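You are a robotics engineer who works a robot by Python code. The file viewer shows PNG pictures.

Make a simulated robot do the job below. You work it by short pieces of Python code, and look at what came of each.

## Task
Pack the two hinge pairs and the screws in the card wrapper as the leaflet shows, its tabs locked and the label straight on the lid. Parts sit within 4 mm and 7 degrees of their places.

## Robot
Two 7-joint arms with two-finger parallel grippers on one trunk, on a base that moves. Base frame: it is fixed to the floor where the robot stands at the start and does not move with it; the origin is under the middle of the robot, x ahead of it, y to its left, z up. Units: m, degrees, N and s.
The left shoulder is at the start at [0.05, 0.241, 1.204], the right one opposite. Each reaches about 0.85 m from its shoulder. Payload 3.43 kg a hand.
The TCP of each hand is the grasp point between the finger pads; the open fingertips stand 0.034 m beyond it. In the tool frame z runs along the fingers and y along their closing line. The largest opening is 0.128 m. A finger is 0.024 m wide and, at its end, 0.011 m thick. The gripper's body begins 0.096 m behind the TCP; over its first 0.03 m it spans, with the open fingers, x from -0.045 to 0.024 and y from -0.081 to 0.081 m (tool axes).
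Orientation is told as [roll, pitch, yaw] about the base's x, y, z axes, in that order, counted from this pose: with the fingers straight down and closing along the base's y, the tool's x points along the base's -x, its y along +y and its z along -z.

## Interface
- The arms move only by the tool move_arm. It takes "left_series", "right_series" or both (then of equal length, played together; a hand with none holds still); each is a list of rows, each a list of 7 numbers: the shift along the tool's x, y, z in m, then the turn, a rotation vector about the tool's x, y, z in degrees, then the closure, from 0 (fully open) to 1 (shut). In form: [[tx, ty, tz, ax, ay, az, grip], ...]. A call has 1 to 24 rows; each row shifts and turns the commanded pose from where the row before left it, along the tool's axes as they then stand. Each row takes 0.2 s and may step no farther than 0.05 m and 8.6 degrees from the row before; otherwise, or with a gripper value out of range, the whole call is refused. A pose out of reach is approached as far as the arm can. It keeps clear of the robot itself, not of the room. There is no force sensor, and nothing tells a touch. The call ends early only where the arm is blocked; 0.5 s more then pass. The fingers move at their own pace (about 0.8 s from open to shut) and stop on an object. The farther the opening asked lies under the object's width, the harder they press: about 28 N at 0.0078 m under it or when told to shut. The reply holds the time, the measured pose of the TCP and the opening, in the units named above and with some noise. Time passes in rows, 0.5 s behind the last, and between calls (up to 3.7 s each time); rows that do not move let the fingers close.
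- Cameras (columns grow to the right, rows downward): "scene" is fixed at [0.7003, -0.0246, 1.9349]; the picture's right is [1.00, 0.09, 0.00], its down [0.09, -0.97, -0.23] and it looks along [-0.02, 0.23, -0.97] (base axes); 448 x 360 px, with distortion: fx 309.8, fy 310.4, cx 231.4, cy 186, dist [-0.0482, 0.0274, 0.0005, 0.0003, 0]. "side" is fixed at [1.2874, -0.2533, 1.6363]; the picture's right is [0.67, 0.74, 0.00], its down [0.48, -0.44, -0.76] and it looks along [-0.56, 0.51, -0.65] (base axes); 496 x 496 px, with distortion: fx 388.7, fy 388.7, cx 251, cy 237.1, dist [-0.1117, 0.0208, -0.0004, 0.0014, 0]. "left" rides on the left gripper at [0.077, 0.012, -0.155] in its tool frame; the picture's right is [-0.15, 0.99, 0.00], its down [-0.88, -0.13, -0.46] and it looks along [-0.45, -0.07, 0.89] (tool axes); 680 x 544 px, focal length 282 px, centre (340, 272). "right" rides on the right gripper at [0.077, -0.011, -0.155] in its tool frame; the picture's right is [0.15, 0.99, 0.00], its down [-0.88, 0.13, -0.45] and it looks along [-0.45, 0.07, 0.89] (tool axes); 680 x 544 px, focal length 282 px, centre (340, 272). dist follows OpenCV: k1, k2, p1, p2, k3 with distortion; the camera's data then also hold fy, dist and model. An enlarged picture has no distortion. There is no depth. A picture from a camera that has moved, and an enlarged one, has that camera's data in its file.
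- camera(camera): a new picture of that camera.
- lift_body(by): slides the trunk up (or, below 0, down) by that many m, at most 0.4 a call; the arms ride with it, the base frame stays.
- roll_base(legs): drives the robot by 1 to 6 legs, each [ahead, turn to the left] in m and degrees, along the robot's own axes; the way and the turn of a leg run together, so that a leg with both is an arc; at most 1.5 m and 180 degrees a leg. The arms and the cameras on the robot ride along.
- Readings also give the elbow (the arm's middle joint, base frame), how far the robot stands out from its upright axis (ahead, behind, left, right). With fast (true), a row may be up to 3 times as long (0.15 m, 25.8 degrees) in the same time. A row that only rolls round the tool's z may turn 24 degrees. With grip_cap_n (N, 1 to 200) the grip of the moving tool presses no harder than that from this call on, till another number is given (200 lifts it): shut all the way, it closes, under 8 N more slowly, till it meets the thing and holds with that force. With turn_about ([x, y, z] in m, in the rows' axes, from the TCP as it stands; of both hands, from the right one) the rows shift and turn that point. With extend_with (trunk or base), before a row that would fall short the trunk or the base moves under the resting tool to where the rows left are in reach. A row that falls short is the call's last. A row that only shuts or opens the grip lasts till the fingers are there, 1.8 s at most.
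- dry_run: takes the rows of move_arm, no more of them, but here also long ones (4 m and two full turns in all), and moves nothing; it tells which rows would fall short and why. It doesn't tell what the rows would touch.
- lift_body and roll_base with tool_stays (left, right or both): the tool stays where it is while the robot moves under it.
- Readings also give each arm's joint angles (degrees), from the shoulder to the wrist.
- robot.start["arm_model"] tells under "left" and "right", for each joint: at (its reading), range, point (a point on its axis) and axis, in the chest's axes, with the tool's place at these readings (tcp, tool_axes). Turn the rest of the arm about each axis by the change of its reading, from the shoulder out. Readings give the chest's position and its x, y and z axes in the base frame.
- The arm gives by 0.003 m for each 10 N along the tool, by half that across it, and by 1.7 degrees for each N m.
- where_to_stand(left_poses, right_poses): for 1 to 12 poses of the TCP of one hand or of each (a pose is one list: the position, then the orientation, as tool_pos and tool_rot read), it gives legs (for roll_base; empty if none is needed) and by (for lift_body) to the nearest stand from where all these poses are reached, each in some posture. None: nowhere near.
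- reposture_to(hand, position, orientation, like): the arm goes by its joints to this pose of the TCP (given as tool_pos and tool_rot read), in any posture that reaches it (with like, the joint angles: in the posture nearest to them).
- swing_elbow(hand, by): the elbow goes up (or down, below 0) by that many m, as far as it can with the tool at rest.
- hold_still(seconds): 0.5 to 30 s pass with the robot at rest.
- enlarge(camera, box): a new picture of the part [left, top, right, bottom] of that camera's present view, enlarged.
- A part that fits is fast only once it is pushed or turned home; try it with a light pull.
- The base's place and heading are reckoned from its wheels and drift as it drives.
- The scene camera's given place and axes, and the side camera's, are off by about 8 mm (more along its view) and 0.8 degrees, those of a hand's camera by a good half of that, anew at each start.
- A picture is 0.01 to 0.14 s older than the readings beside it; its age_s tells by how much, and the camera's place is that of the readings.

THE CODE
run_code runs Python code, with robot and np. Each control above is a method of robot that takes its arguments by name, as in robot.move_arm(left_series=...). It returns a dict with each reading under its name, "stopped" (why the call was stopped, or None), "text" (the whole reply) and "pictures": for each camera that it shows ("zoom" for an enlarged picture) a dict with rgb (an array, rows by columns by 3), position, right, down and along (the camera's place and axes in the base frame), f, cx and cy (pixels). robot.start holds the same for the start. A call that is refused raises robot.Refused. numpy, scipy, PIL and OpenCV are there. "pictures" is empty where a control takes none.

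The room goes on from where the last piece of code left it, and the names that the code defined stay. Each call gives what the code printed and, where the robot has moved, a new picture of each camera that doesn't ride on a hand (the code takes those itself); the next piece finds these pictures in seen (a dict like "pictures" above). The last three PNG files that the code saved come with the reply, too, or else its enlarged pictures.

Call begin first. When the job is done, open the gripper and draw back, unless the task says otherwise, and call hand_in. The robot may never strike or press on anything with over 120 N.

Request:
begin()

```text
The code runs in /workdir/runs/start0.
clock: 0.0
left_tool_pos: [0.3674, 0.2422, 1.0855]
left_tool_rot: [0.0, 0.0, 0.1]
left_finger_gap: 0.1281
left_joint angles: [-27.3, 134.4, 38.1, 120.1, 125.3, -73.5, 49.8]
left_elbow: [0.1654, 0.4529, 1.395]
right_tool_pos: [0.4351, -0.0643, 1.1707]
right_tool_rot: [0.1, -0.1, 0.0]
right_finger_gap: 0.128
right_joint angles: [111.3, 20.1, -81.1, 87.1, -70.1, 106.4, -108.6]
right_elbow: [0.3267, -0.3302, 1.3161]
trunk travel left (down, up): [-0.375, 0.026]
robot x, y, heading: [-0.0022, 0.004, 0.1]
stands out: [0.48, 0.28, 0.527, 0.393]
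chest position: [-0.0002, -0.0003, 1.2027]
chest axes: [[1.0, 0.0, 0.0], [0.0, 1.0, 0.0], [0.0, 0.0, 1.0]]
at 0 s; pictures: scene, side
```

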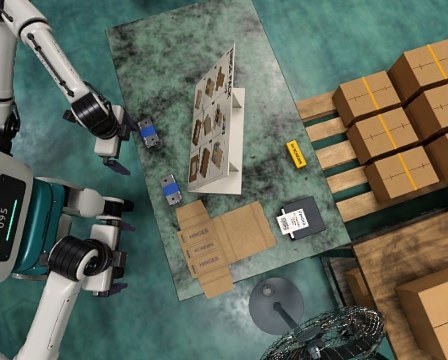

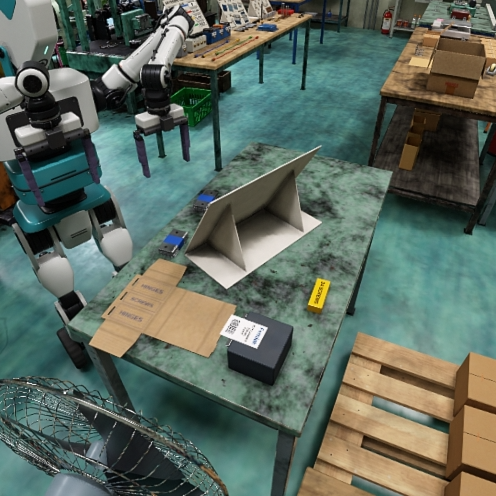

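```python
from PIL import Image
import cv2, json
print(robot.start.keys())
print(robot.start['arm_model'])
def save(p,name):
    Image.fromarray(p['rgb']).save(name)
r=robot.enlarge(camera='scene',box=[170,30,260,210]); save(r['pictures']['zoom'],'z1.png')
print({k:v for k,v in r['pictures']['zoom'].items() if k!='rgb'}, r['pictures']['zoom']['rgb'].shape)
r=robot.camera(camera='left'); save(r['pictures']['left'],'l.png')
r=robot.camera(camera='right'); save(r['pictures']['right'],'r.png')
print({k:v for k,v in r['pictures']['right'].items() if k!='rgb'})
print(r['text'])
```

```text
dict_keys(['stopped', 'text', 'clock', 'left_tool_pos', 'left_tool_rot', 'left_finger_gap', 'left_joint angles', 'left_elbow', 'right_tool_pos', 'right_tool_rot', 'right_finger_gap', 'right_joint angles', 'right_elbow', 'trunk travel left (down, up)', 'robot x, y, heading', 'stands out', 'chest position', 'chest axes', 'pictures', 'arm_model'])
{'left': {'at': [-27.25, 134.35, 38.14, 120.09, 125.3, -73.49, 49.81], 'range': [[-66.0, 170.0], [-23.0, 147.0], [-147.0, 147.0], [2.0, 144.0], [-164.0, 164.0], [-115.0, 115.0], [-172.0, 172.0]], 'point': [[0.05, 0.1767, 0.0], [0.05, 0.2411, 0.0], [0.0798, 0.3077, 0.0578], [0.1673, 0.4542, 0.1933], [0.2413, 0.392, 0.1772], [0.3677, 0.2426, 0.1193], [0.3677, 0.2426, 0.0643]], 'axis': [[0.0, -1.0, 0.0], [0.889, 0.0, -0.4579], [-0.3201, -0.7151, -0.6214], [0.2915, 0.5498, -0.7828], [-0.6195, 0.732, 0.2835], [-0.7633, -0.646, 0.0003], [-0.0003, 0.0007, 1.0]], 'slides': [False, False, False, False, False, False, False], 'tcp': [0.3677, 0.2424, -0.1167], 'tool_axes': [[-1.0, -0.001, -0.0003], [-0.001, 1.0, -0.0007], [0.0003, -0.0007, -1.0]]}, 'right': {'at': [111.27, 20.13, -81.13, 87.06, -70.12, 106.43, -108.56], 'range': [[-66.0, 170.0], [-23.0, 147.0],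 [-147.0, 147.0], [2.0, 144.0], [-164.0, 164.0], [-115.0, 115.0], [-172.0, 172.0]], 'point': [[0.05, -0.1768, 0.0], [0.05, -0.2412, 0.0], [0.1314, -0.2732, 0.0317], [0.3265, -0.3293, 0.1109], [0.373, -0.2499, 0.1448], [0.4353, -0.0645, 0.2027], [0.4353, -0.0644, 0.1477]], 'axis': [[0.0, -1.0, 0.0], [0.3628, 0.0, -0.9319], [0.875, -0.3441, 0.3406], [-0.4079, -0.1449, 0.9015], [0.3055, 0.9088, 0.2843], [-0.9478, 0.3187, -0.0004], [0.0009, 0.0013, -1.0]], 'slides': [False, False, False, False, False, False, False], 'tcp': [0.4355, -0.0642, -0.0333], 'tool_axes': [[-1.0, 0.0004, -0.0009], [0.0004, 1.0, 0.0013], [0.0009, 0.0013, -1.0]]}}
{'position': array([ 0.7003, -0.0246,  1.9349]), 'right': array([0.9961, 0.0883, 0.    ]), 'down': array([ 0.086 , -0.9702, -0.2264]), 'along': array([-0.02  ,  0.2255, -0.974 ]), 'f': 611.1, 'cx': 256.7, 'cy': 311.0, 'age_s': 0.022} (358, 448, 3)
{'position': array([ 0.3569, -0.0748,  1.3268]), 'right': array([-0.1453,  0.9894,  0.0011]), 'down': array([0.8796, 0.1287, 0.458 ]), 'along': array([ 0.453 ,  0.0675, -0.8889]), 'f': 281.5, 'cx': 340.0, 'cy': 272.0, 'age_s': 0.049}
taken
at 0 s; pictures: z1.png, l.png, r.png
```

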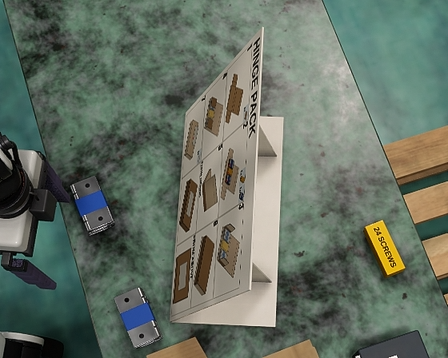

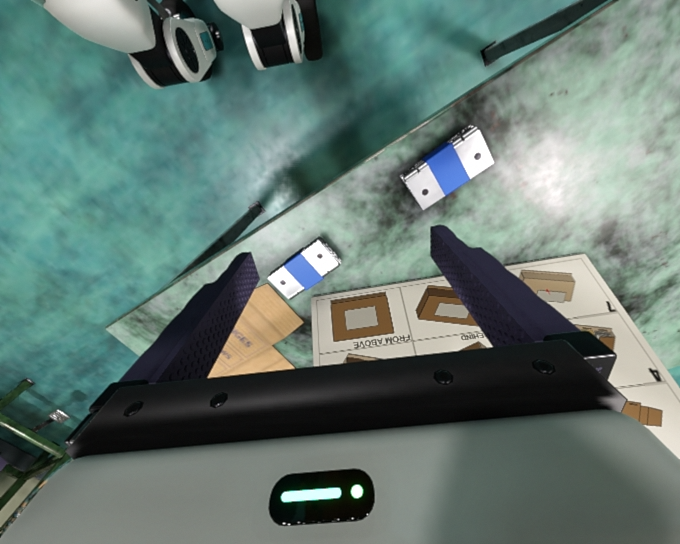

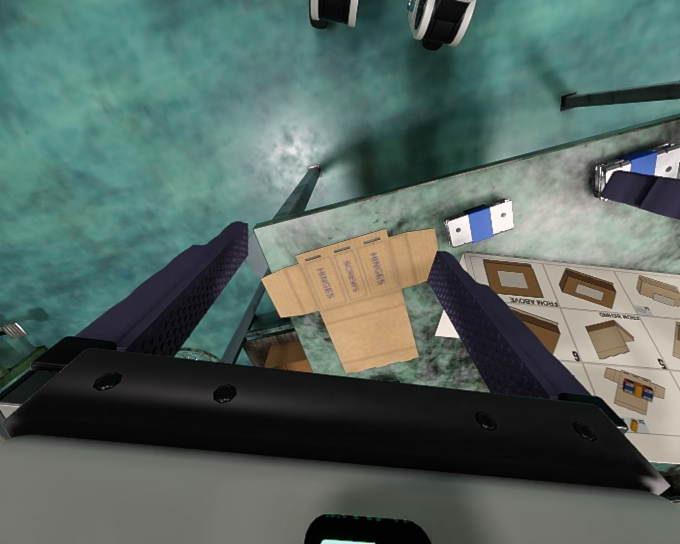

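```python
from scipy.spatial.transform import Rotation as Rot
R0=np.diag([-1.,1,-1])
def rpy2R(rpy): return Rot.from_euler('xyz',rpy,degrees=True).as_matrix()@R0
def R2rpy(R): return Rot.from_matrix(R@R0.T).as_euler('xyz',degrees=True)
def zoom(cam,box,name=None):
    r=robot.enlarge(camera=cam,box=list(map(int,box))); p=r['pictures']['zoom']
    if name: save(p,name)
    return p
def cam(c,name=None):
    r=robot.camera(camera=c); p=r['pictures'][c]
    global last
    if name: save(p,name)
    return p
p=zoom('scene',[180,90,240,195],'z1.png')
p2=zoom('right',[250,210,460,390],'z2.png')
p3=zoom('right',[470,240,680,440],'z3.png')
print(p2['rgb'].shape)
```

```text
(544, 680, 3)
at 0 s; pictures: z1.png, z2.png, z3.png
```

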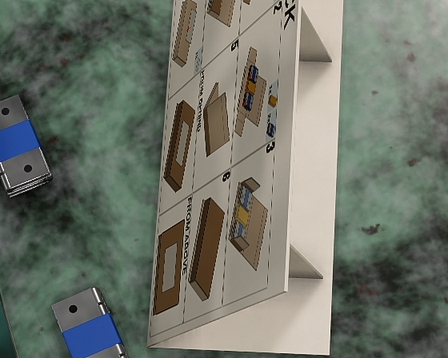

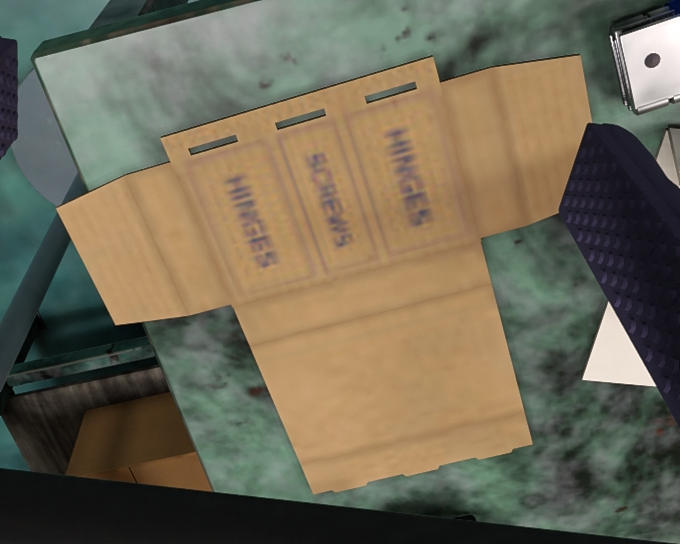

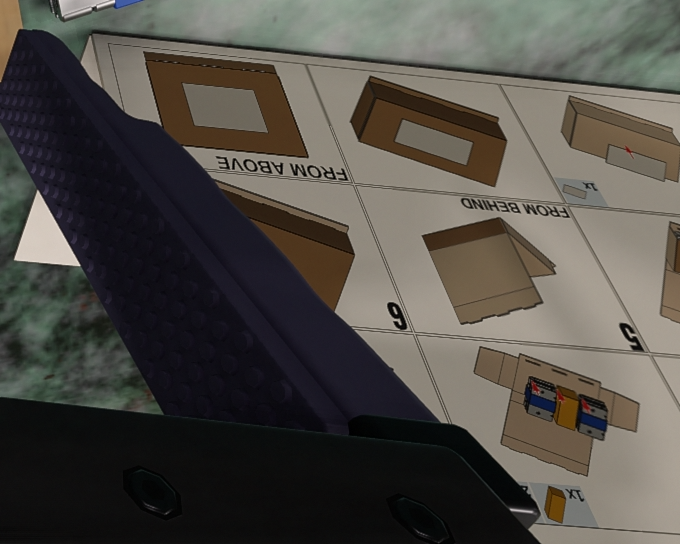

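```python
def ray(p,u,v):
    if 'dist' in p and p['dist'] is not None:
        K=np.array([[p['f'],0,p['cx']],[0,p.get('fy',p['f']),p['cy']],[0,0,1]])
        x,y=cv2.undistortPoints(np.array([[[u,v]]],float),K,np.array(p['dist'],float))[0,0]
    else: x=(u-p['cx'])/p['f']; y=(v-p['cy'])/p['f']
    d=np.array(p['along'])+x*np.array(p['right'])+y*np.array(p['down'])
    return np.array(p['position'],float), d/np.linalg.norm(d)
def onz(p,u,v,z):
    o,d=ray(p,u,v); return o+d*(z-o[2])/d[2]
def proj(p,P):
    d=np.array(P,float)-np.array(p['position']); 
    M=np.array([p['right'],p['down'],p['along']]).T
    x,y,z=np.linalg.solve(M,d)
    if 'dist' in p and p['dist'] is not None:
        K=np.array([[p['f'],0,p['cx']],[0,p.get('fy',p['f']),p['cy']],[0,0,1]])
        return cv2.projectPoints(np.array([[x,y,z]]),np.zeros(3),np.zeros(3),K,np.array(p['dist'],float))[0][0,0]
    return np.array([p['cx']+p['f']*x/z,p['cy']+p['f']*y/z])
def tri(*obs):
    A=np.zeros((3,3));b=np.zeros(3);rs=[]
    for p,u,v in obs:
        o,d=ray(p,u,v);M=np.eye(3)-np.outer(d,d);A+=M;b+=M@o;rs.append((o,M))
    X=np.linalg.solve(A,b)
    return X,[round(float(np.linalg.norm(M@(X-o))),4) for o,M in rs]
np.set_printoptions(precision=4,suppress=True,linewidth=150)
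sc=robot.start['pictures']['scene']; sd=robot.start['pictures']['side']
print({k:v for k,v in sc.items() if k!='rgb'})
pl=cam('left'); pr=cam('right')
print(tri((sc,179,301),(sd,68,322),(pl,106,328),(pr,254,227)))
print(tri((sc,106,31),(sd,251,144)))
print(tri((sc,352,244),(sd,304,433)))
print(tri((pl,106,328),(pr,254,227)))
print('leaflet',tri((sc,235,43),(sd,321,146)),tri((sc,223,176),(sd,205,210)),tri((sc,188,191),(sd,186,250),(pl,312,297),(pr,463,252)))
```

```text
{'position': array([ 0.7003, -0.0246,  1.9349]), 'right': array([0.9961, 0.0883, 0.    ]), 'down': array([ 0.086 , -0.9702, -0.2264]), 'along': array([-0.02  ,  0.2255, -0.974 ]), 'f': 309.8, 'cx': 231.4, 'cy': 186.0, 'fy': 310.4, 'dist': array([-0.0482,  0.0274,  0.0005,  0.0003,  0.    ]), 'model': 'radial', 'age_s': 0.022}
(array([ 0.5368, -0.1948,  0.8492]), [0.0148, 0.0076, 0.0028, 0.0072])
(array([0.0763, 0.8586, 0.8081]), [0.0102, 0.0102])
(array([1.1192, 0.0545, 0.8258]), [0.0062, 0.0062])
(array([ 0.5389, -0.2019,  0.8452]), [0.0034, 0.0034])
leaflet (array([0.6498, 0.6187, 1.0991]), [0.0083, 0.0083]) (array([0.6508, 0.1893, 1.0746]), [0.0132, 0.0132]) (array([0.5244, 0.1801, 0.8582]), [0.0127, 0.0024, 0.0063, 0.0046])
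at 0 s; pictures: none, as the robot has not moved
```

```python
S=dict(robot.start)
CMD={h:[np.array(S[h+'_tool_pos'],float),rpy2R(S[h+'_tool_rot'])] for h in('left','right')}
GR={'left':0.0,'right':0.0}
def upd(r):
    global S
    S={k:v for k,v in r.items() if k!='pictures'}
    return r
def meas(h): return np.array(S[h+'_tool_pos'],float),rpy2R(S[h+'_tool_rot'])
def sync(*hs):
    for h in (hs or ('left','right')): CMD[h]=list(meas(h))
def st():
    for h in('left','right'):
        p,R=meas(h); e=Rot.from_matrix(R@CMD[h][1].T).as_rotvec(degrees=True)
        print(h,p,np.round(S[h+'_tool_rot'],1),'gap',S[h+'_finger_gap'],'err mm',np.round((p-CMD[h][0])*1000,1),'deg',np.round(e,1),'J',np.round(S[h+'_joint angles']).astype(int))
    print('t',S['clock'],'base',S['robot x, y, heading'],'chest',S['chest position'],'stopped',S['stopped'])
def interp(p0,Ra,p1,Rb,step=0.04,ang=7.5,n=None):
    rv=Rot.from_matrix(Ra.T@Rb).as_rotvec()
    if n is None: n=max(1,int(np.ceil(np.linalg.norm(p1-p0)/step-1e-9)),int(np.ceil(np.degrees(np.linalg.norm(rv))/ang-1e-9)))
    return [(p0+(p1-p0)*(i/n),Ra@Rot.from_rotvec(rv*i/n).as_matrix()) for i in range(1,n+1)]
def rows_of(p,R,poses,grips):
    rows=[]
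    for (q,Q),g in zip(poses,grips):
        rows.append([*map(float,R.T@(q-p)),*map(float,Rot.from_matrix(R.T@Q).as_rotvec(degrees=True)),float(g)])
        p,R=q,Q
    return rows
def plan(h,wps,step=0.04,ang=7.5):
    p,R=CMD[h]; poses=[];gr=[];g=GR[h]
    for w in wps:
        q=p if w[0] is None else np.array(w[0],float)
        Q=R if (len(w)<2 or w[1] is None) else (np.array(w[1],float) if np.ndim(w[1])==2 else rpy2R(w[1]))
        if len(w)>2 and w[2] is not None: g=w[2]
        seg=interp(p,R,q,Q,step,ang); poses+=seg; gr+=[g]*len(seg); p,R=q,Q
    return poses,gr
def play(pl,**kw):
    n=max(len(v[0]) for v in pl.values())
    for h in pl:
        po,gr=pl[h]; pl[h]=(po+[po[-1]]*(n-len(po)),gr+[gr[-1]]*(n-len(gr)))
    for i in range(0,n,24):
        a={h+'_series':rows_of(*CMD[h],pl[h][0][i:i+24],pl[h][1][i:i+24]) for h in pl}
        r=upd(robot.move_arm(**a,**kw))
        for h in pl:
            j=min(i+24,n)-1; CMD[h]=list(pl[h][0][j]); GR[h]=pl[h][1][j]
        if r['stopped']:
            print('STOPPED:',r['stopped']); print(r['text']); sync(*pl.keys()); return False
    return True
def go(h,*wps,step=0.04,ang=7.5,**kw):
    return play({h:plan(h,wps,step,ang)},**kw)
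def dry(h,*wps):
    p,R=CMD[h]; poses=[]
    for w in wps:
        q=p if w[0] is None else np.array(w[0],float)
        Q=R if (len(w)<2 or w[1] is None) else (np.array(w[1],float) if np.ndim(w[1])==2 else rpy2R(w[1]))
        poses.append((q,Q)); p,R=q,Q
    r=robot.dry_run(**{h+'_series':rows_of(*CMD[h],poses,[GR[h]]*len(poses))})
    print(r['text']); return r
def gap2g(gap): return float(np.clip(1-gap/0.128,0,1))
def grip(h,g,**kw): return go(h,(None,None,g),**kw)
r=dry('left',([0.40,0.38,1.14],[0,-30,0]),([0.45,0.40,1.13],[0,-55,0]))
print(r.keys())
```

```text
every row is in reach
dict_keys(['stopped', 'text', 'every row is in reach', 'pictures'])
at 0 s; pictures: scene, side
```

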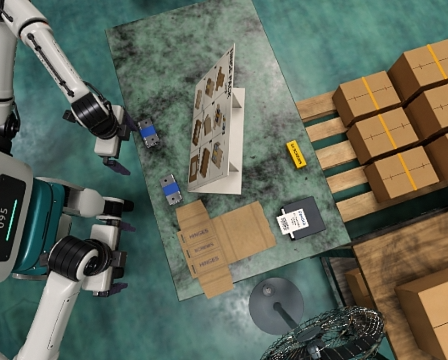

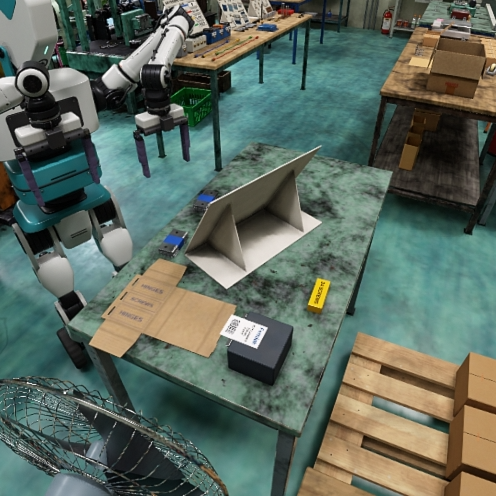

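```python
go('left',([0.40,0.38,1.14],[0,-30,0]),([0.46,0.39,1.13],[0,-50,0])); st()
pl=cam('left','l.png')
```

```text
left [0.4602 0.3897 1.1307] [ -0.1 -49.8  -0.1] gap 0.1281 err mm [ 0.2 -0.3  0.7] deg [-0.1  0.2 -0.2] J [  2  74  25 132  66 -80  34]
right [ 0.4352 -0.0642  1.1708] [ 0.1 -0.1  0. ] gap 0.128 err mm [0.1 0.1 0.1] deg [0. 0. 0.] J [ 111   20  -81   87  -70  106 -109]
t 2.0 base [-0.0022, 0.004, 0.1] chest [-0.0001, -0.0002, 1.2026] stopped None
at 2 s; pictures: scene, side, l.png
```

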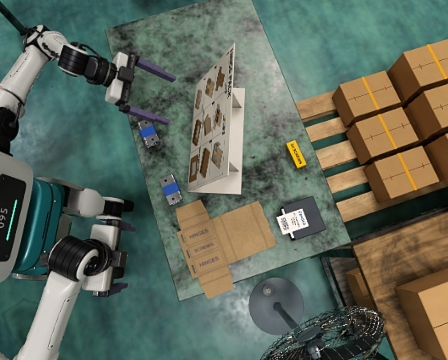

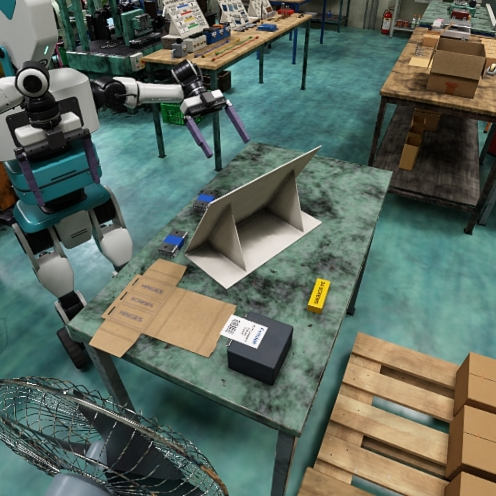

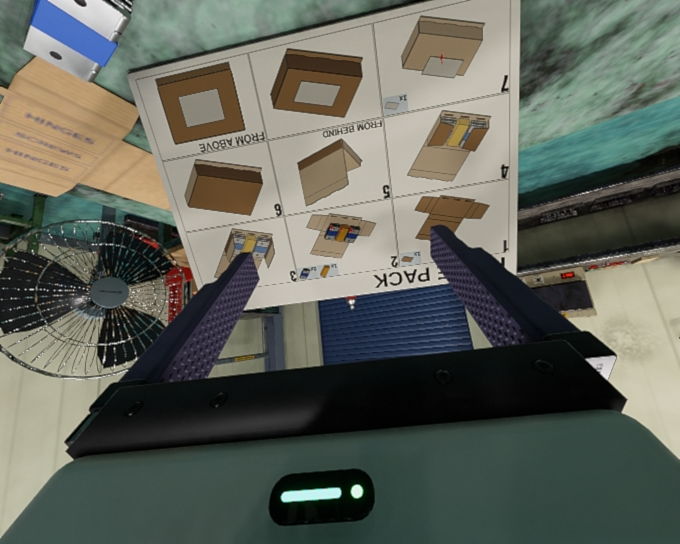

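```python
go('left',([0.48,0.39,1.19],[0,-52,0])); st()
pl=cam('left','l.png')
def zr(c,box,name,rot=True):
    p=zoom(c,box); im=p['rgb']
    if rot: im=im[::-1,::-1]
    Image.fromarray(np.ascontiguousarray(im)).save(name); return p
```

```text
left [0.482  0.3879 1.1919] [ -0.3 -52.    0.4] gap 0.1281 err mm [ 2.  -2.1  1.9] deg [-0.2 -0.   0.2] J [ 10  94  16 125  77 -68  40]
right [ 0.4351 -0.0641  1.1706] [ 0.  -0.1  0. ] gap 0.128 err mm [ 0.   0.2 -0.1] deg [-0.1  0.  -0. ] J [ 111   20  -81   87  -70  106 -109]
t 2.9 base [-0.0022, 0.004, 0.1] chest [-0.0001, -0.0002, 1.2025] stopped None
at 3 s; pictures: scene, side, l.png
```

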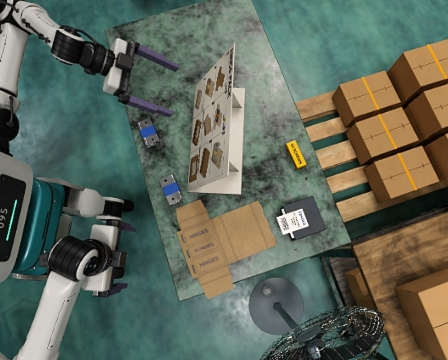

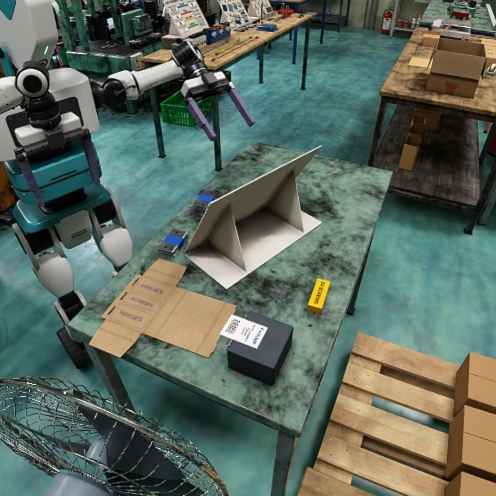

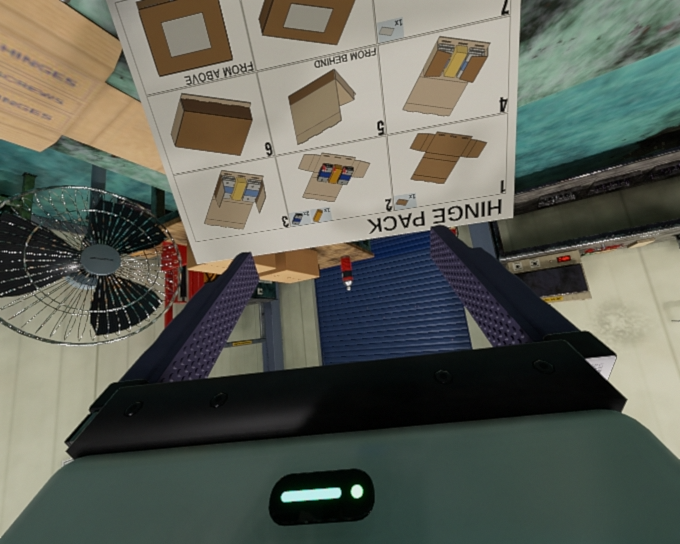

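```python
zr('left',[385,115,515,215],'z1.png');zr('left',[275,135,395,230],'z2.png');zr('left',[175,150,290,242],'z3.png')
```

```text
at 3 s; pictures: z1.png, z2.png, z3.png
```

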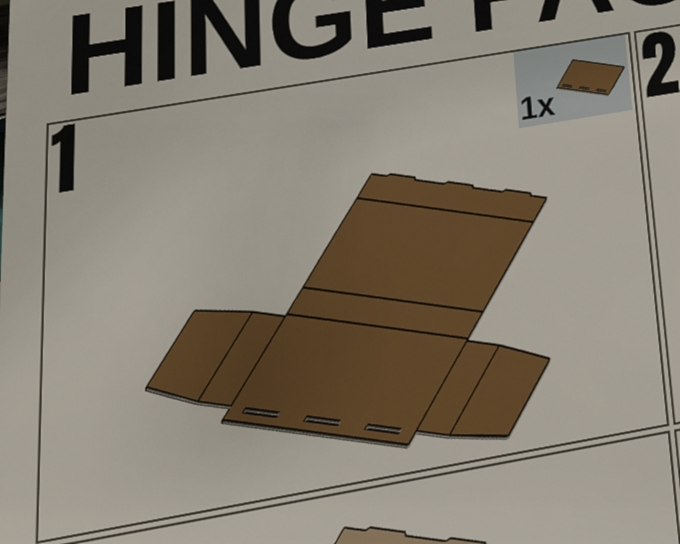

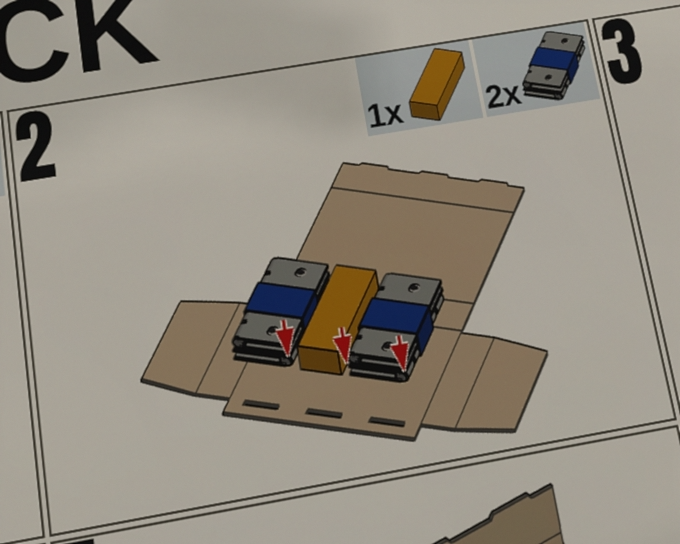

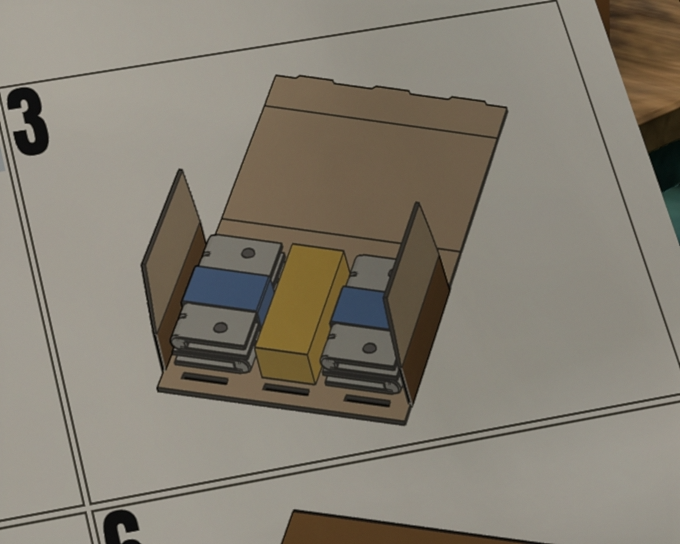

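```python
zr('left',[380,25,515,130],'z1.png');zr('left',[265,55,390,150],'z2.png');zr('left',[155,75,275,170],'z3.png')
```

```text
at 3 s; pictures: z1.png, z2.png, z3.png
```

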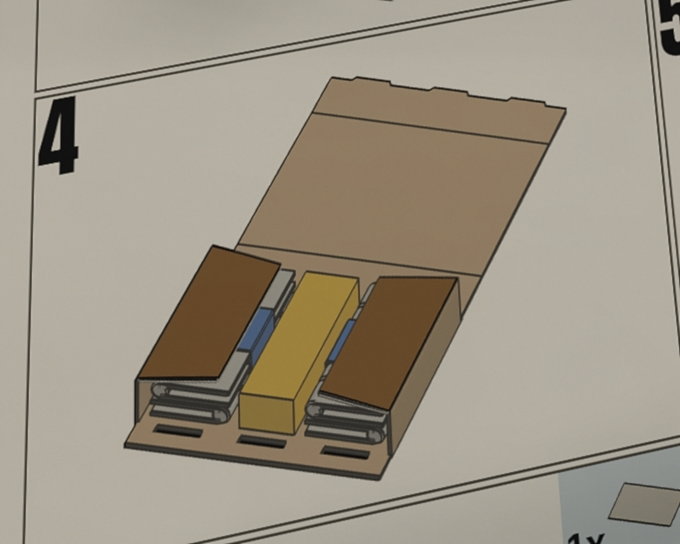

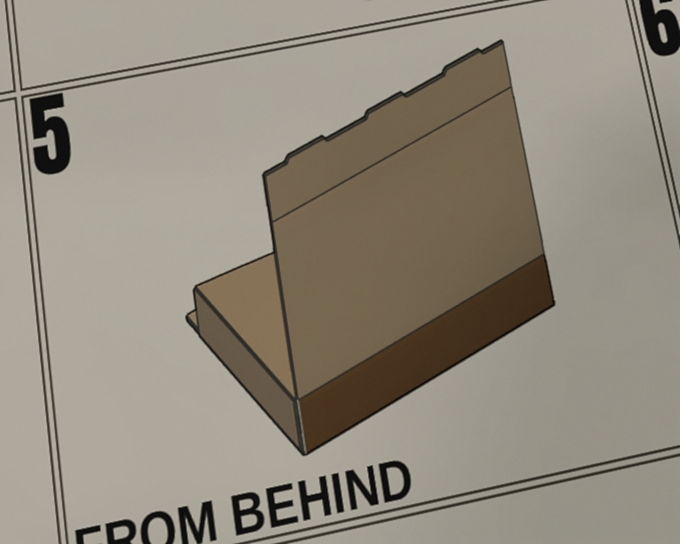

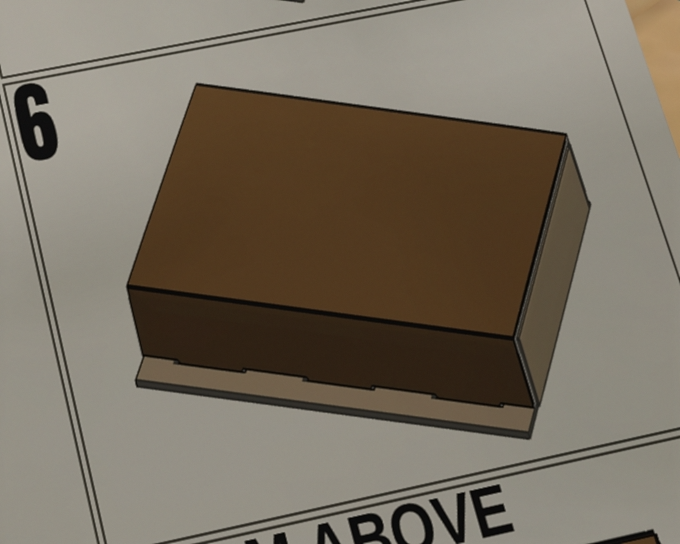

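```python
go('left',([0.46,0.39,1.12],[0,-46,0])); st()
pl=cam('left')
a=proj(pl,[0,0,0])
save(pl,'l.png')
zr('left',[370,25,520,140],'z1.png');zr('left',[130,60,385,180],'z2.png')
```

```text
left [0.4613 0.3862 1.1224] [  0.1 -46.1  -0.1] gap 0.1281 err mm [ 1.3 -3.8  2.4] deg [ 0.1 -0.1 -0. ] J [  7  78  18 130  69 -80  36]
right [ 0.435  -0.0646  1.1708] [ 0.1 -0.1  0. ] gap 0.128 err mm [-0.1 -0.3  0.1] deg [0. 0. 0.] J [ 111   20  -81   87  -70  106 -109]
t 3.7 base [-0.0022, 0.004, 0.1] chest [-0.0004, -0.0006, 1.2027] stopped None
at 4 s; pictures: scene, side, l.png, z1.png, z2.png
```

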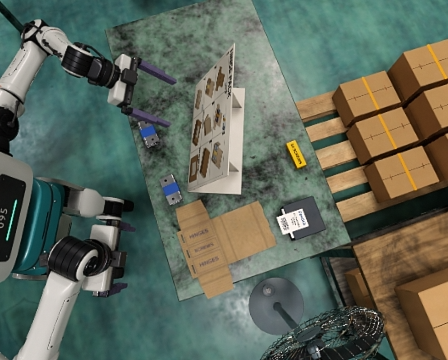

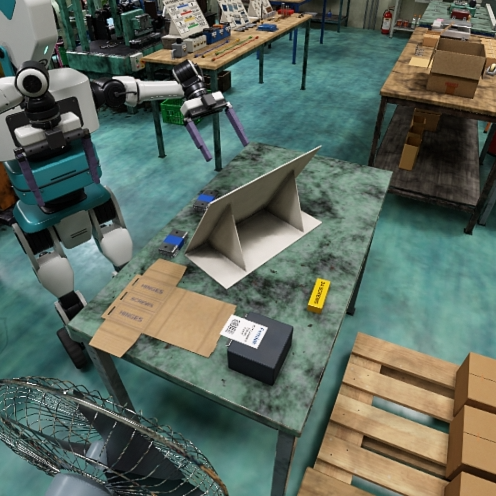

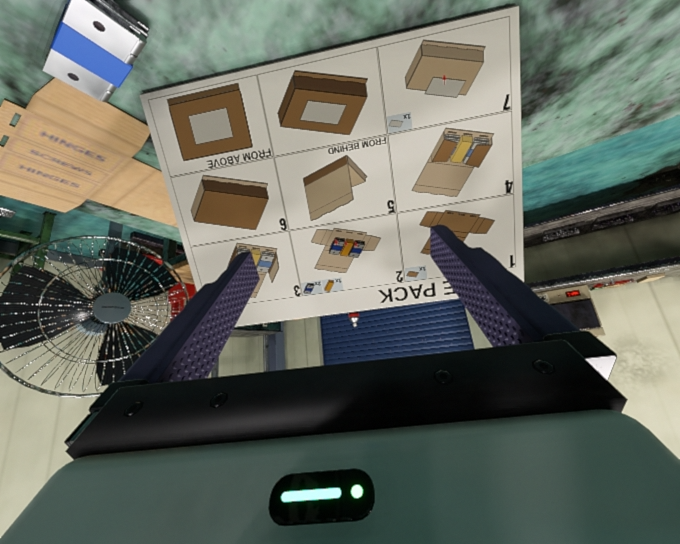

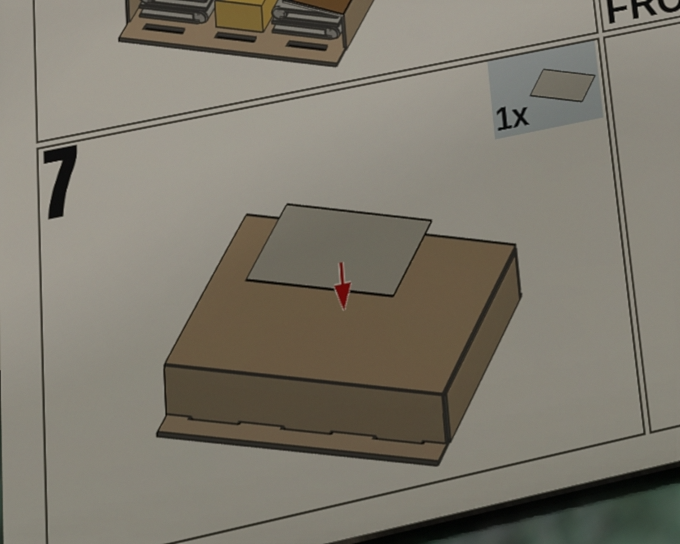

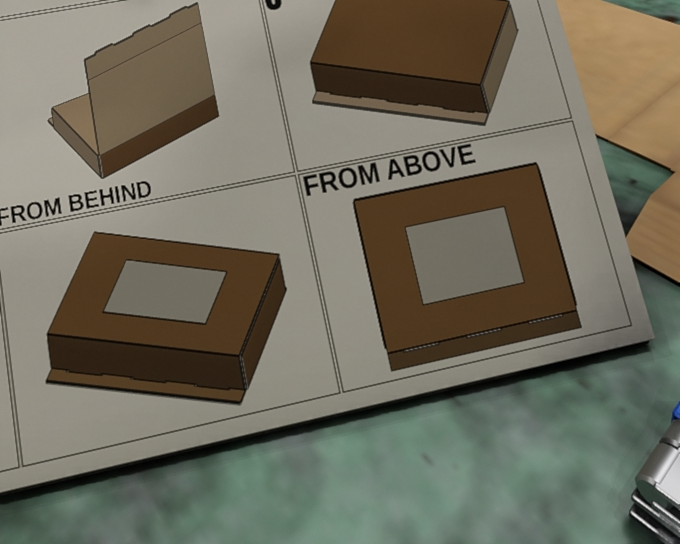

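```python
zr('left',[150,70,280,174],'z0.png')
zoom('side',[200,270,340,395],'z1.png');zoom('side',[75,225,245,370],'z2.png');zoom('scene',[160,170,340,310],'z3.png')
```

```text
at 4 s; pictures: z1.png, z2.png, z3.png
```

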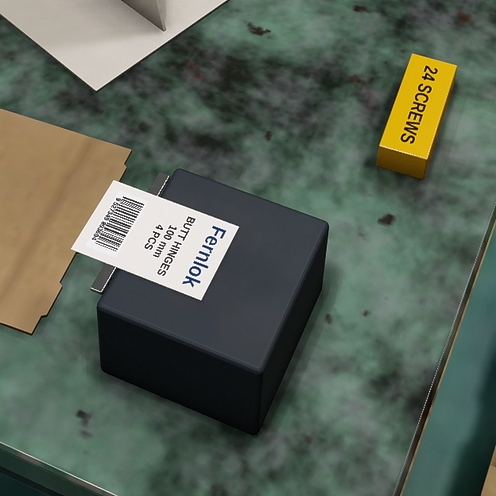

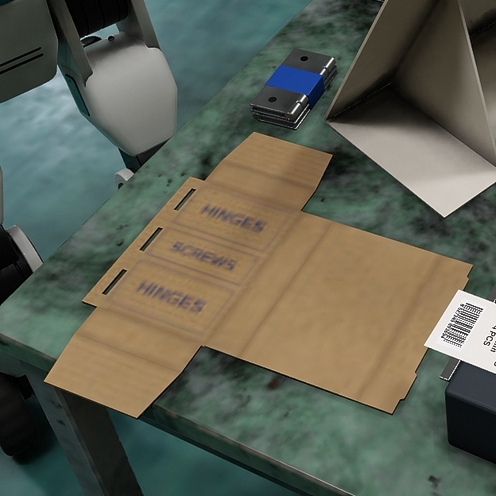

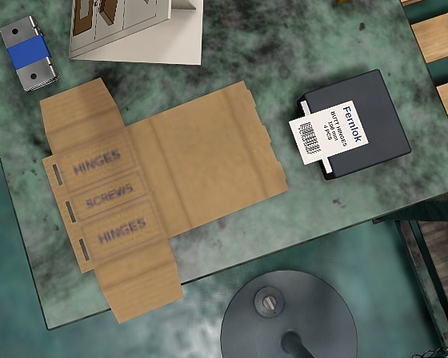

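```python
ZT=0.84
for n,uv in dict(a=(163,137),b=(433,57),c=(532,444),d=(314,494),e=(58,208),f=(116,324),g=(580,55),h=(232,306),i=(482,238),tc=(34,58)).items():
    print(n,onz(p2,*uv,ZT))
print('screws',tri((sc,296,154),(sd,319,293)))
print('label',tri((sc,277,217),(sd,220,335)),tri((sc,303,209),(sd,267,327)),tri((sc,308,227),(sd,257,348)),tri((sc,283,234),(sd,232,316)))
print('fan',tri((pl,110,307),(sc,325,352)))
print('fan base',tri((sc,276,306),(sd,100,490)), onz(sc,276,306,0.02))
for uv in [(149,132),(171,189)]: print(onz(sc,*uv,ZT+0.025))
print(robot.where_to_stand(right_poses=[[0.96,0.33,0.87,0,0,20]])['text'])
print(robot.where_to_stand(left_poses=[[0.96,0.33,0.87,0,0,20]])['text'])
```

```text
a [ 0.5818 -0.1244  0.84  ]
b [0.5064 0.0311 0.84  ]
c [0.7966 0.1732 0.84  ]
d [0.8726 0.0169 0.84  ]
e [ 0.6423 -0.1883  0.84  ]
f [ 0.7298 -0.1462  0.84  ]
g [0.4925 0.1176 0.84  ]
h [ 0.7028 -0.0674  0.84  ]
i [0.6244 0.0908 0.84  ]
tc [ 0.5415 -0.2044  0.84  ]
screws (array([0.8997, 0.3592, 0.8486]), [0.0103, 0.0103])
label (array([0.8349, 0.0969, 0.8551]), [0.0334, 0.0334]) (array([0.919 , 0.1445, 0.9126]), [0.0113, 0.0113]) (array([0.9408, 0.0896, 0.906 ]), [0.0084, 0.0084]) (array([0.8593, 0.0695, 0.9506]), [0.0072, 0.0072])
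fan (array([ 0.9833, -0.2695,  0.9775]), [0.009, 0.009])
fan base (array([ 0.8827, -0.2626,  0.6779]), [0.0727, 0.0727]) [ 0.9849 -0.2758  0.02  ]
[0.3553 0.4009 0.865 ]
[0.466  0.1934 0.865 ]
legs: [[0.225, 0.0], [0.0, 90.0]]
by: -0.2
legs: [[0.0, 18.4], [0.2372, 0.0], [0.0, -78.4]]
by: -0.2
at 4 s; pictures: scene, side
```

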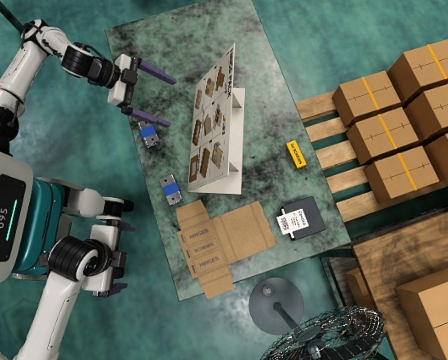

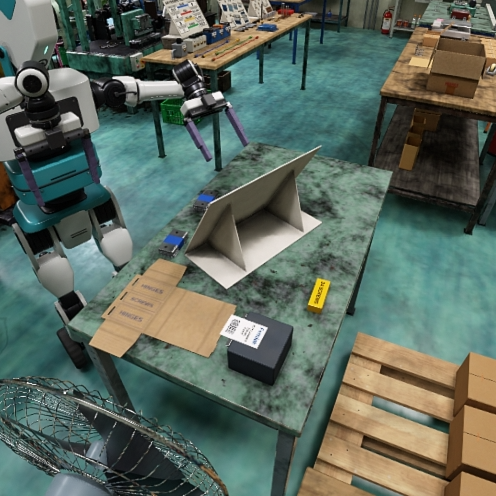

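```python
play({'left':plan('left',[([0.36,0.30,1.15],[0,0,0])]),'right':plan('right',[([0.42,-0.2,1.15],[0,-40,-15])])}); st()
print(S['stands out'])
pr=cam('right','r.png'); pl2=cam('left','l.png')
```

```text
left [0.3599 0.3007 1.1519] [ 0.1 -0.3  0.2] gap 0.1281 err mm [-0.1  0.7  1.9] deg [ 0.1 -0.3  0.2] J [-13 130  31 114 130 -85  38]
right [ 0.4213 -0.1992  1.1501] [ -0.2 -40.  -14.7] gap 0.128 err mm [1.3 0.8 0.1] deg [-0.1  0.   0.2] J [ 120   48  -91  135 -100   98  -82]
t 6.2 base [-0.0022, 0.004, 0.1] chest [0.0009, -0.0003, 1.2045] stopped None
[0.47, 0.28, 0.549, 0.518]
at 6 s; pictures: scene, side, r.png, l.png
```

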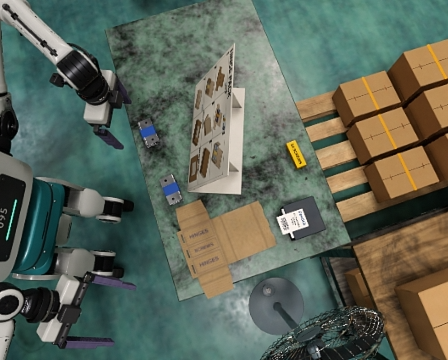

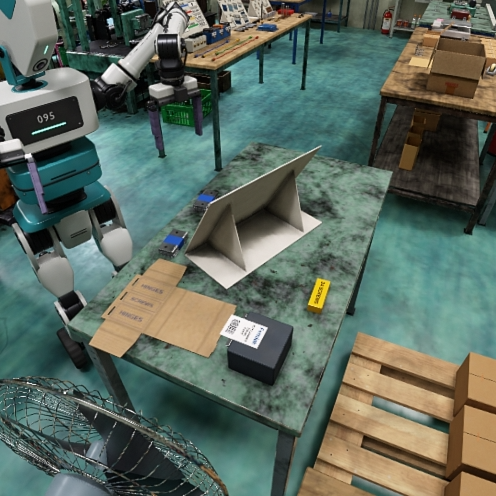

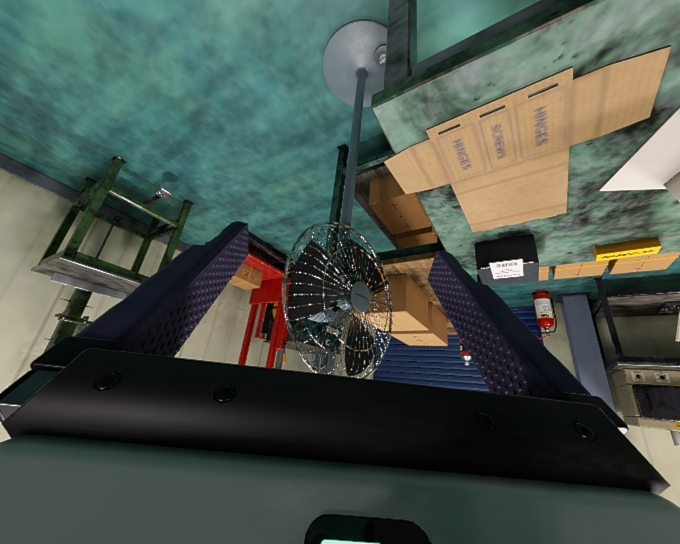

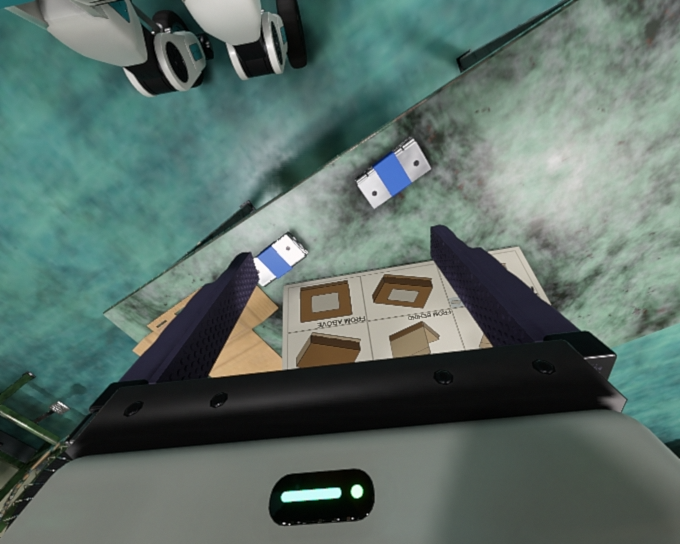

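```python
sc=seen['scene']; sd=seen['side']
C=np.array([0.540,-0.203,0]); nn=np.array([0.916,0.4,0]); tt=np.array([-0.4,0.916,0])
def tb(P): P=np.array(P); return np.array([(P-C)@nn,(P-C)@tt,P[2]])
X,e=tri((pr,360,296),(pl,110,307)); print('hub',X,tb(X),e)
X,e=tri((pr,286,285),(sc,262,358)); print('near rim',X,tb(X),e)
print('chest front',tri((sc,17,225),(sd,46,118)))
print('pelvis',tri((sc,62,228),(sd,70,212)))
print('wheel',tri((sc,133,206),(pl2,305,66)), onz(sc,134,206,0.08), onz(pl2,302,68,0.08))
print('legs',onz(pr,398,0,0.5))
zoom('scene',[0,140,160,320],'z1.png'); zoom('side',[0,60,200,380],'z2.png')
```

```text
hub [ 0.9403 -0.239   0.9893] [ 0.3522 -0.1931  0.9893] [0.0015, 0.0015]
near rim [ 0.7942 -0.3306  1.0176] [ 0.1818 -0.2186  1.0176] [0.0482, 0.0482]
chest front (array([ 0.1974, -0.0033,  1.2292]), [0.0068, 0.0068])
pelvis (array([0.0912, 0.0066, 0.8518]), [0.0167, 0.0167])
wheel (array([0.0803, 0.2229, 0.1003]), [0.0037, 0.0037]) [0.0827 0.2284 0.08  ] [0.0781 0.2073 0.08  ]
legs [ 0.567 -0.168  0.5  ]
at 6 s; pictures: z1.png, z2.png
```

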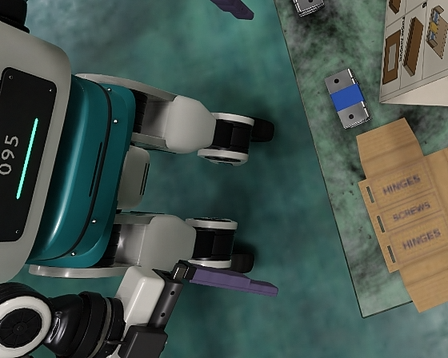

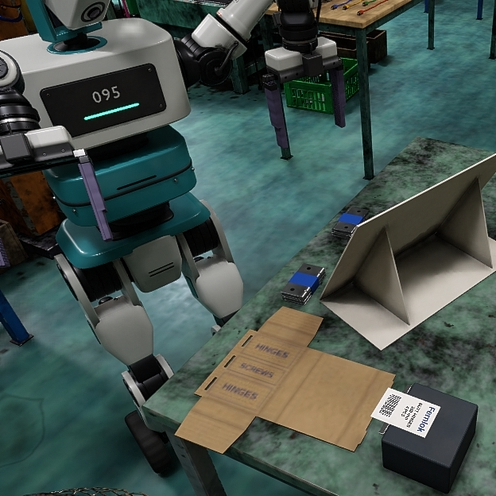

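```python
play({'left':plan('left',[([0.34,0.22,1.17],[0,0,0])]),'right':plan('right',[([0.34,-0.18,1.15],[0,0,0])])}); st()
print(S['stands out'])
r=upd(robot.roll_base(legs=[[0,-33.5],[0.246,0],[0,57.5]])); sync(); st(); print(r['text'])
```

```text
left [0.3387 0.2204 1.1719] [-0.1  0.1  0.1] gap 0.1281 err mm [-1.3  0.4  1.9] deg [-0.1  0.1  0.1] J [-20 136  47 117 136 -86  52]
right [ 0.3406 -0.1793  1.1508] [ 0.1  0.  -0.1] gap 0.128 err mm [0.6 0.7 0.8] deg [ 0.1 -0.  -0.1] J [ 117   47  -84  118  -61  103 -105]
t 7.8 base [-0.0022, 0.004, 0.1] chest [0.0007, -0.0003, 1.204] stopped None
[0.387, 0.28, 0.52, 0.517]
left [0.422  0.2006 1.1712] [ 0.  -0.1 24.2] gap 0.1281 err mm [0. 0. 0.] deg [0. 0. 0.] J [-20 136  47 117 136 -85  52]
right [ 0.5881 -0.162   1.1494] [ 0.   0.2 24.2] gap 0.128 err mm [0. 0. 0.] deg [0. 0. 0.] J [ 117   47  -84  118  -61  103 -105]
t 13.8 base [0.2019, -0.1405, 24.4] chest [0.2025, -0.1393, 1.2037] stopped None
clock: 13.8
left_tool_pos: [0.422, 0.2006, 1.1712]
left_tool_rot: [0.0, -0.1, 24.2]
left_finger_gap: 0.1281
left_joint angles: [-20.1, 135.6, 47.3, 116.8, 135.5, -85.4, 51.8]
left_elbow: [0.1479, 0.3288, 1.4184]
right_tool_pos: [0.5881, -0.162, 1.1494]
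right_tool_rot: [0.0, 0.2, 24.2]
right_finger_gap: 0.128
right_joint angles: [116.6, 47.2, -84.0, 117.8, -61.1, 103.4, -104.9]
right_elbow: [0.6196, -0.449, 1.3096]
trunk travel left (down, up): [-0.376, 0.025]
robot x, y, heading: [0.2019, -0.1405, 24.4]
stands out: [0.387, 0.28, 0.519, 0.516]
chest position: [0.2025, -0.1393, 1.2037]
chest axes: [[0.9116, 0.411, -0.0001], [-0.411, 0.9116, 0.0002], [0.0001, -0.0002, 1.0]]
at 14 s; pictures: scene, side
```

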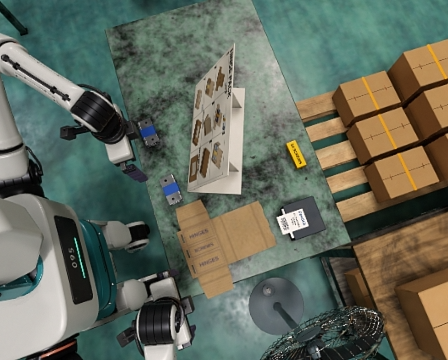

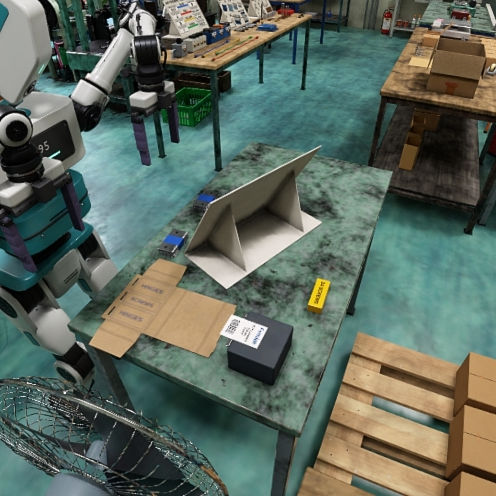

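```python
RT=Rot.from_euler('z',24,degrees=True).as_matrix()
def toT(P): return RT.T@(np.array(P,float)-C)
def toB(P): return RT@np.array(P,float)+C
def meas(h,s=None):
    s=s or S
    return toT(s[h+'_tool_pos']),RT.T@rpy2R(s[h+'_tool_rot'])
def st():
    for h in('left','right'):
        p,R=meas(h); e=Rot.from_matrix(R@CMD[h][1].T).as_rotvec(degrees=True)
        print(h,p,np.round(R2rpy(R),1),'gap',S[h+'_finger_gap'],'err mm',np.round((p-CMD[h][0])*1000,1),'deg',np.round(e,1),'J',np.round(S[h+'_joint angles']).astype(int),'elb',np.round(toT(S[h+'_elbow']),2))
    print('t',S['clock'],'chest',toT(S['chest position']),'stopped',S['stopped'])
HE={'left':np.zeros(6),'right':np.zeros(6),'scene':np.zeros(6),'side':np.zeros(6)}
def fixp(p):
    # apply correction (in camera axes) to the raw pose
    pos,M=p['raw']; c=HE[p['cam']]
    M2=M@Rot.from_rotvec(c[3:]).as_matrix()
    p['position']=pos+M@c[:3]; p['right'],p['down'],p['along']=M2.T
    return p
def wrap(p,c):
    p=dict(p); M=RT.T@np.array([p['right'],p['down'],p['along']]).T
    u,_,vt=np.linalg.svd(M); p['raw']=(toT(p['position']),u@vt); p['cam']=c
    return fixp(p)
def zoom(c,box,name=None):
    p=wrap(robot.enlarge(camera=c,box=list(map(int,box)))['pictures']['zoom'],c)
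    if name: save(p,name)
    return p
def cam(c,name=None):
    p=wrap(robot.camera(camera=c)['pictures'][c],c)
    if name: save(p,name)
    return p
def hold(s=0.5): upd(robot.hold_still(seconds=s))
sync(); st()
CAL={'left':[],'right':[]}
for w in [([0.16,0.10,1.08],[0,0,0]),([0.20,0.12,1.0],[0,5,0]),([0.22,0.10,1.02],[0,10,35]),([0.22,0.06,1.03],[15,10,70]),([0.2,0.14,1.02],[0,10,-35])]:
    print(dry('right',w)['text'])
```

```text
left [0.0564 0.4167 1.1712] [ 0.  -0.1  0.2] gap 0.1281 err mm [0. 0. 0.] deg [0. 0. 0.] J [-20 136  47 117 136 -85  52] elb [-0.14  0.65  1.42]
right [0.0606 0.0179 1.1494] [0.  0.2 0.2] gap 0.128 err mm [0. 0. 0.] deg [0. 0. 0.] J [ 117   47  -84  118  -61  103 -105] elb [-0.03 -0.26  1.31]
t 13.8 chest [-0.2824  0.1955  1.2037] stopped None
every row is in reach
every row is in reach
every row is in reach
every row is in reach
every row is in reach
every row is in reach
right hand would fall short: row 1 (row 1: joint 6, 7 at its end (1 is at the shoulder); short by 0.051 m and 18.0 degrees; another posture of the arm reaches the last pose; with extend_with the robot looks for a place from which the rows are in reach)
right hand would fall short: row 1 (row 1: joint 6, 7 at its end (1 is at the shoulder); short by 0.051 m and 18.0 degrees; another posture of the arm reaches the last pose; with extend_with the robot looks for a place from which the rows are in reach)
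every row is in reach
every row is in reach
at 14 s; pictures: scene, side
```

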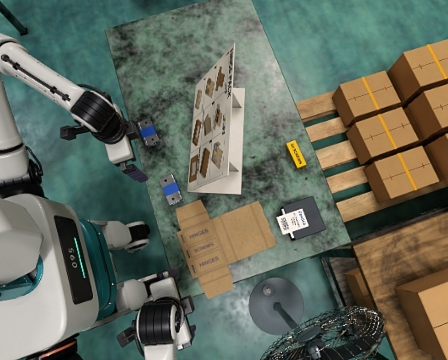

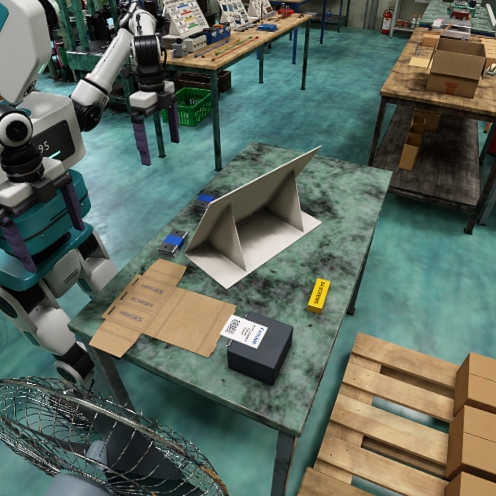

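```python
for i,w in enumerate([([0.16,0.10,1.08],[0,0,0]),([0.20,0.13,1.0],[0,0,0]),([0.20,0.10,1.0],[0,0,40]),([0.22,0.12,1.02],[0,0,-40]),([0.22,0.12,0.98],[0,-5,-85]),([0.2,0.10,0.98],[0,-25,-45]),([0.3,0.10,1.03],[0,-20,0])]):
    ok=go('right',w); hold(0.5)
    CAL['right'].append(cam('right'))
    if not ok: break
st()
save(CAL['right'][1],'a.png');save(CAL['right'][4],'b.png');save(CAL['right'][6],'c.png')
```

```text
left [0.0572 0.416  1.172 ] [ 0.  -0.1  0.2] gap 0.1281 err mm [ 0.8 -0.7  0.8] deg [0. 0. 0.] J [-20 136  47 117 136 -86  52] elb [-0.14  0.64  1.42]
right [0.3005 0.1006 1.0289] [  0.2 -19.8  -0. ] gap 0.128 err mm [ 0.5  0.6 -1.1] deg [0.2 0.2 0.1] J [ 106   23 -104   86  -92   74 -117] elb [ 0.05 -0.15  1.28]
t 29.1 chest [-0.2807  0.1954  1.203 ] stopped None
at 29 s; pictures: scene, side, a.png, b.png, c.png
```

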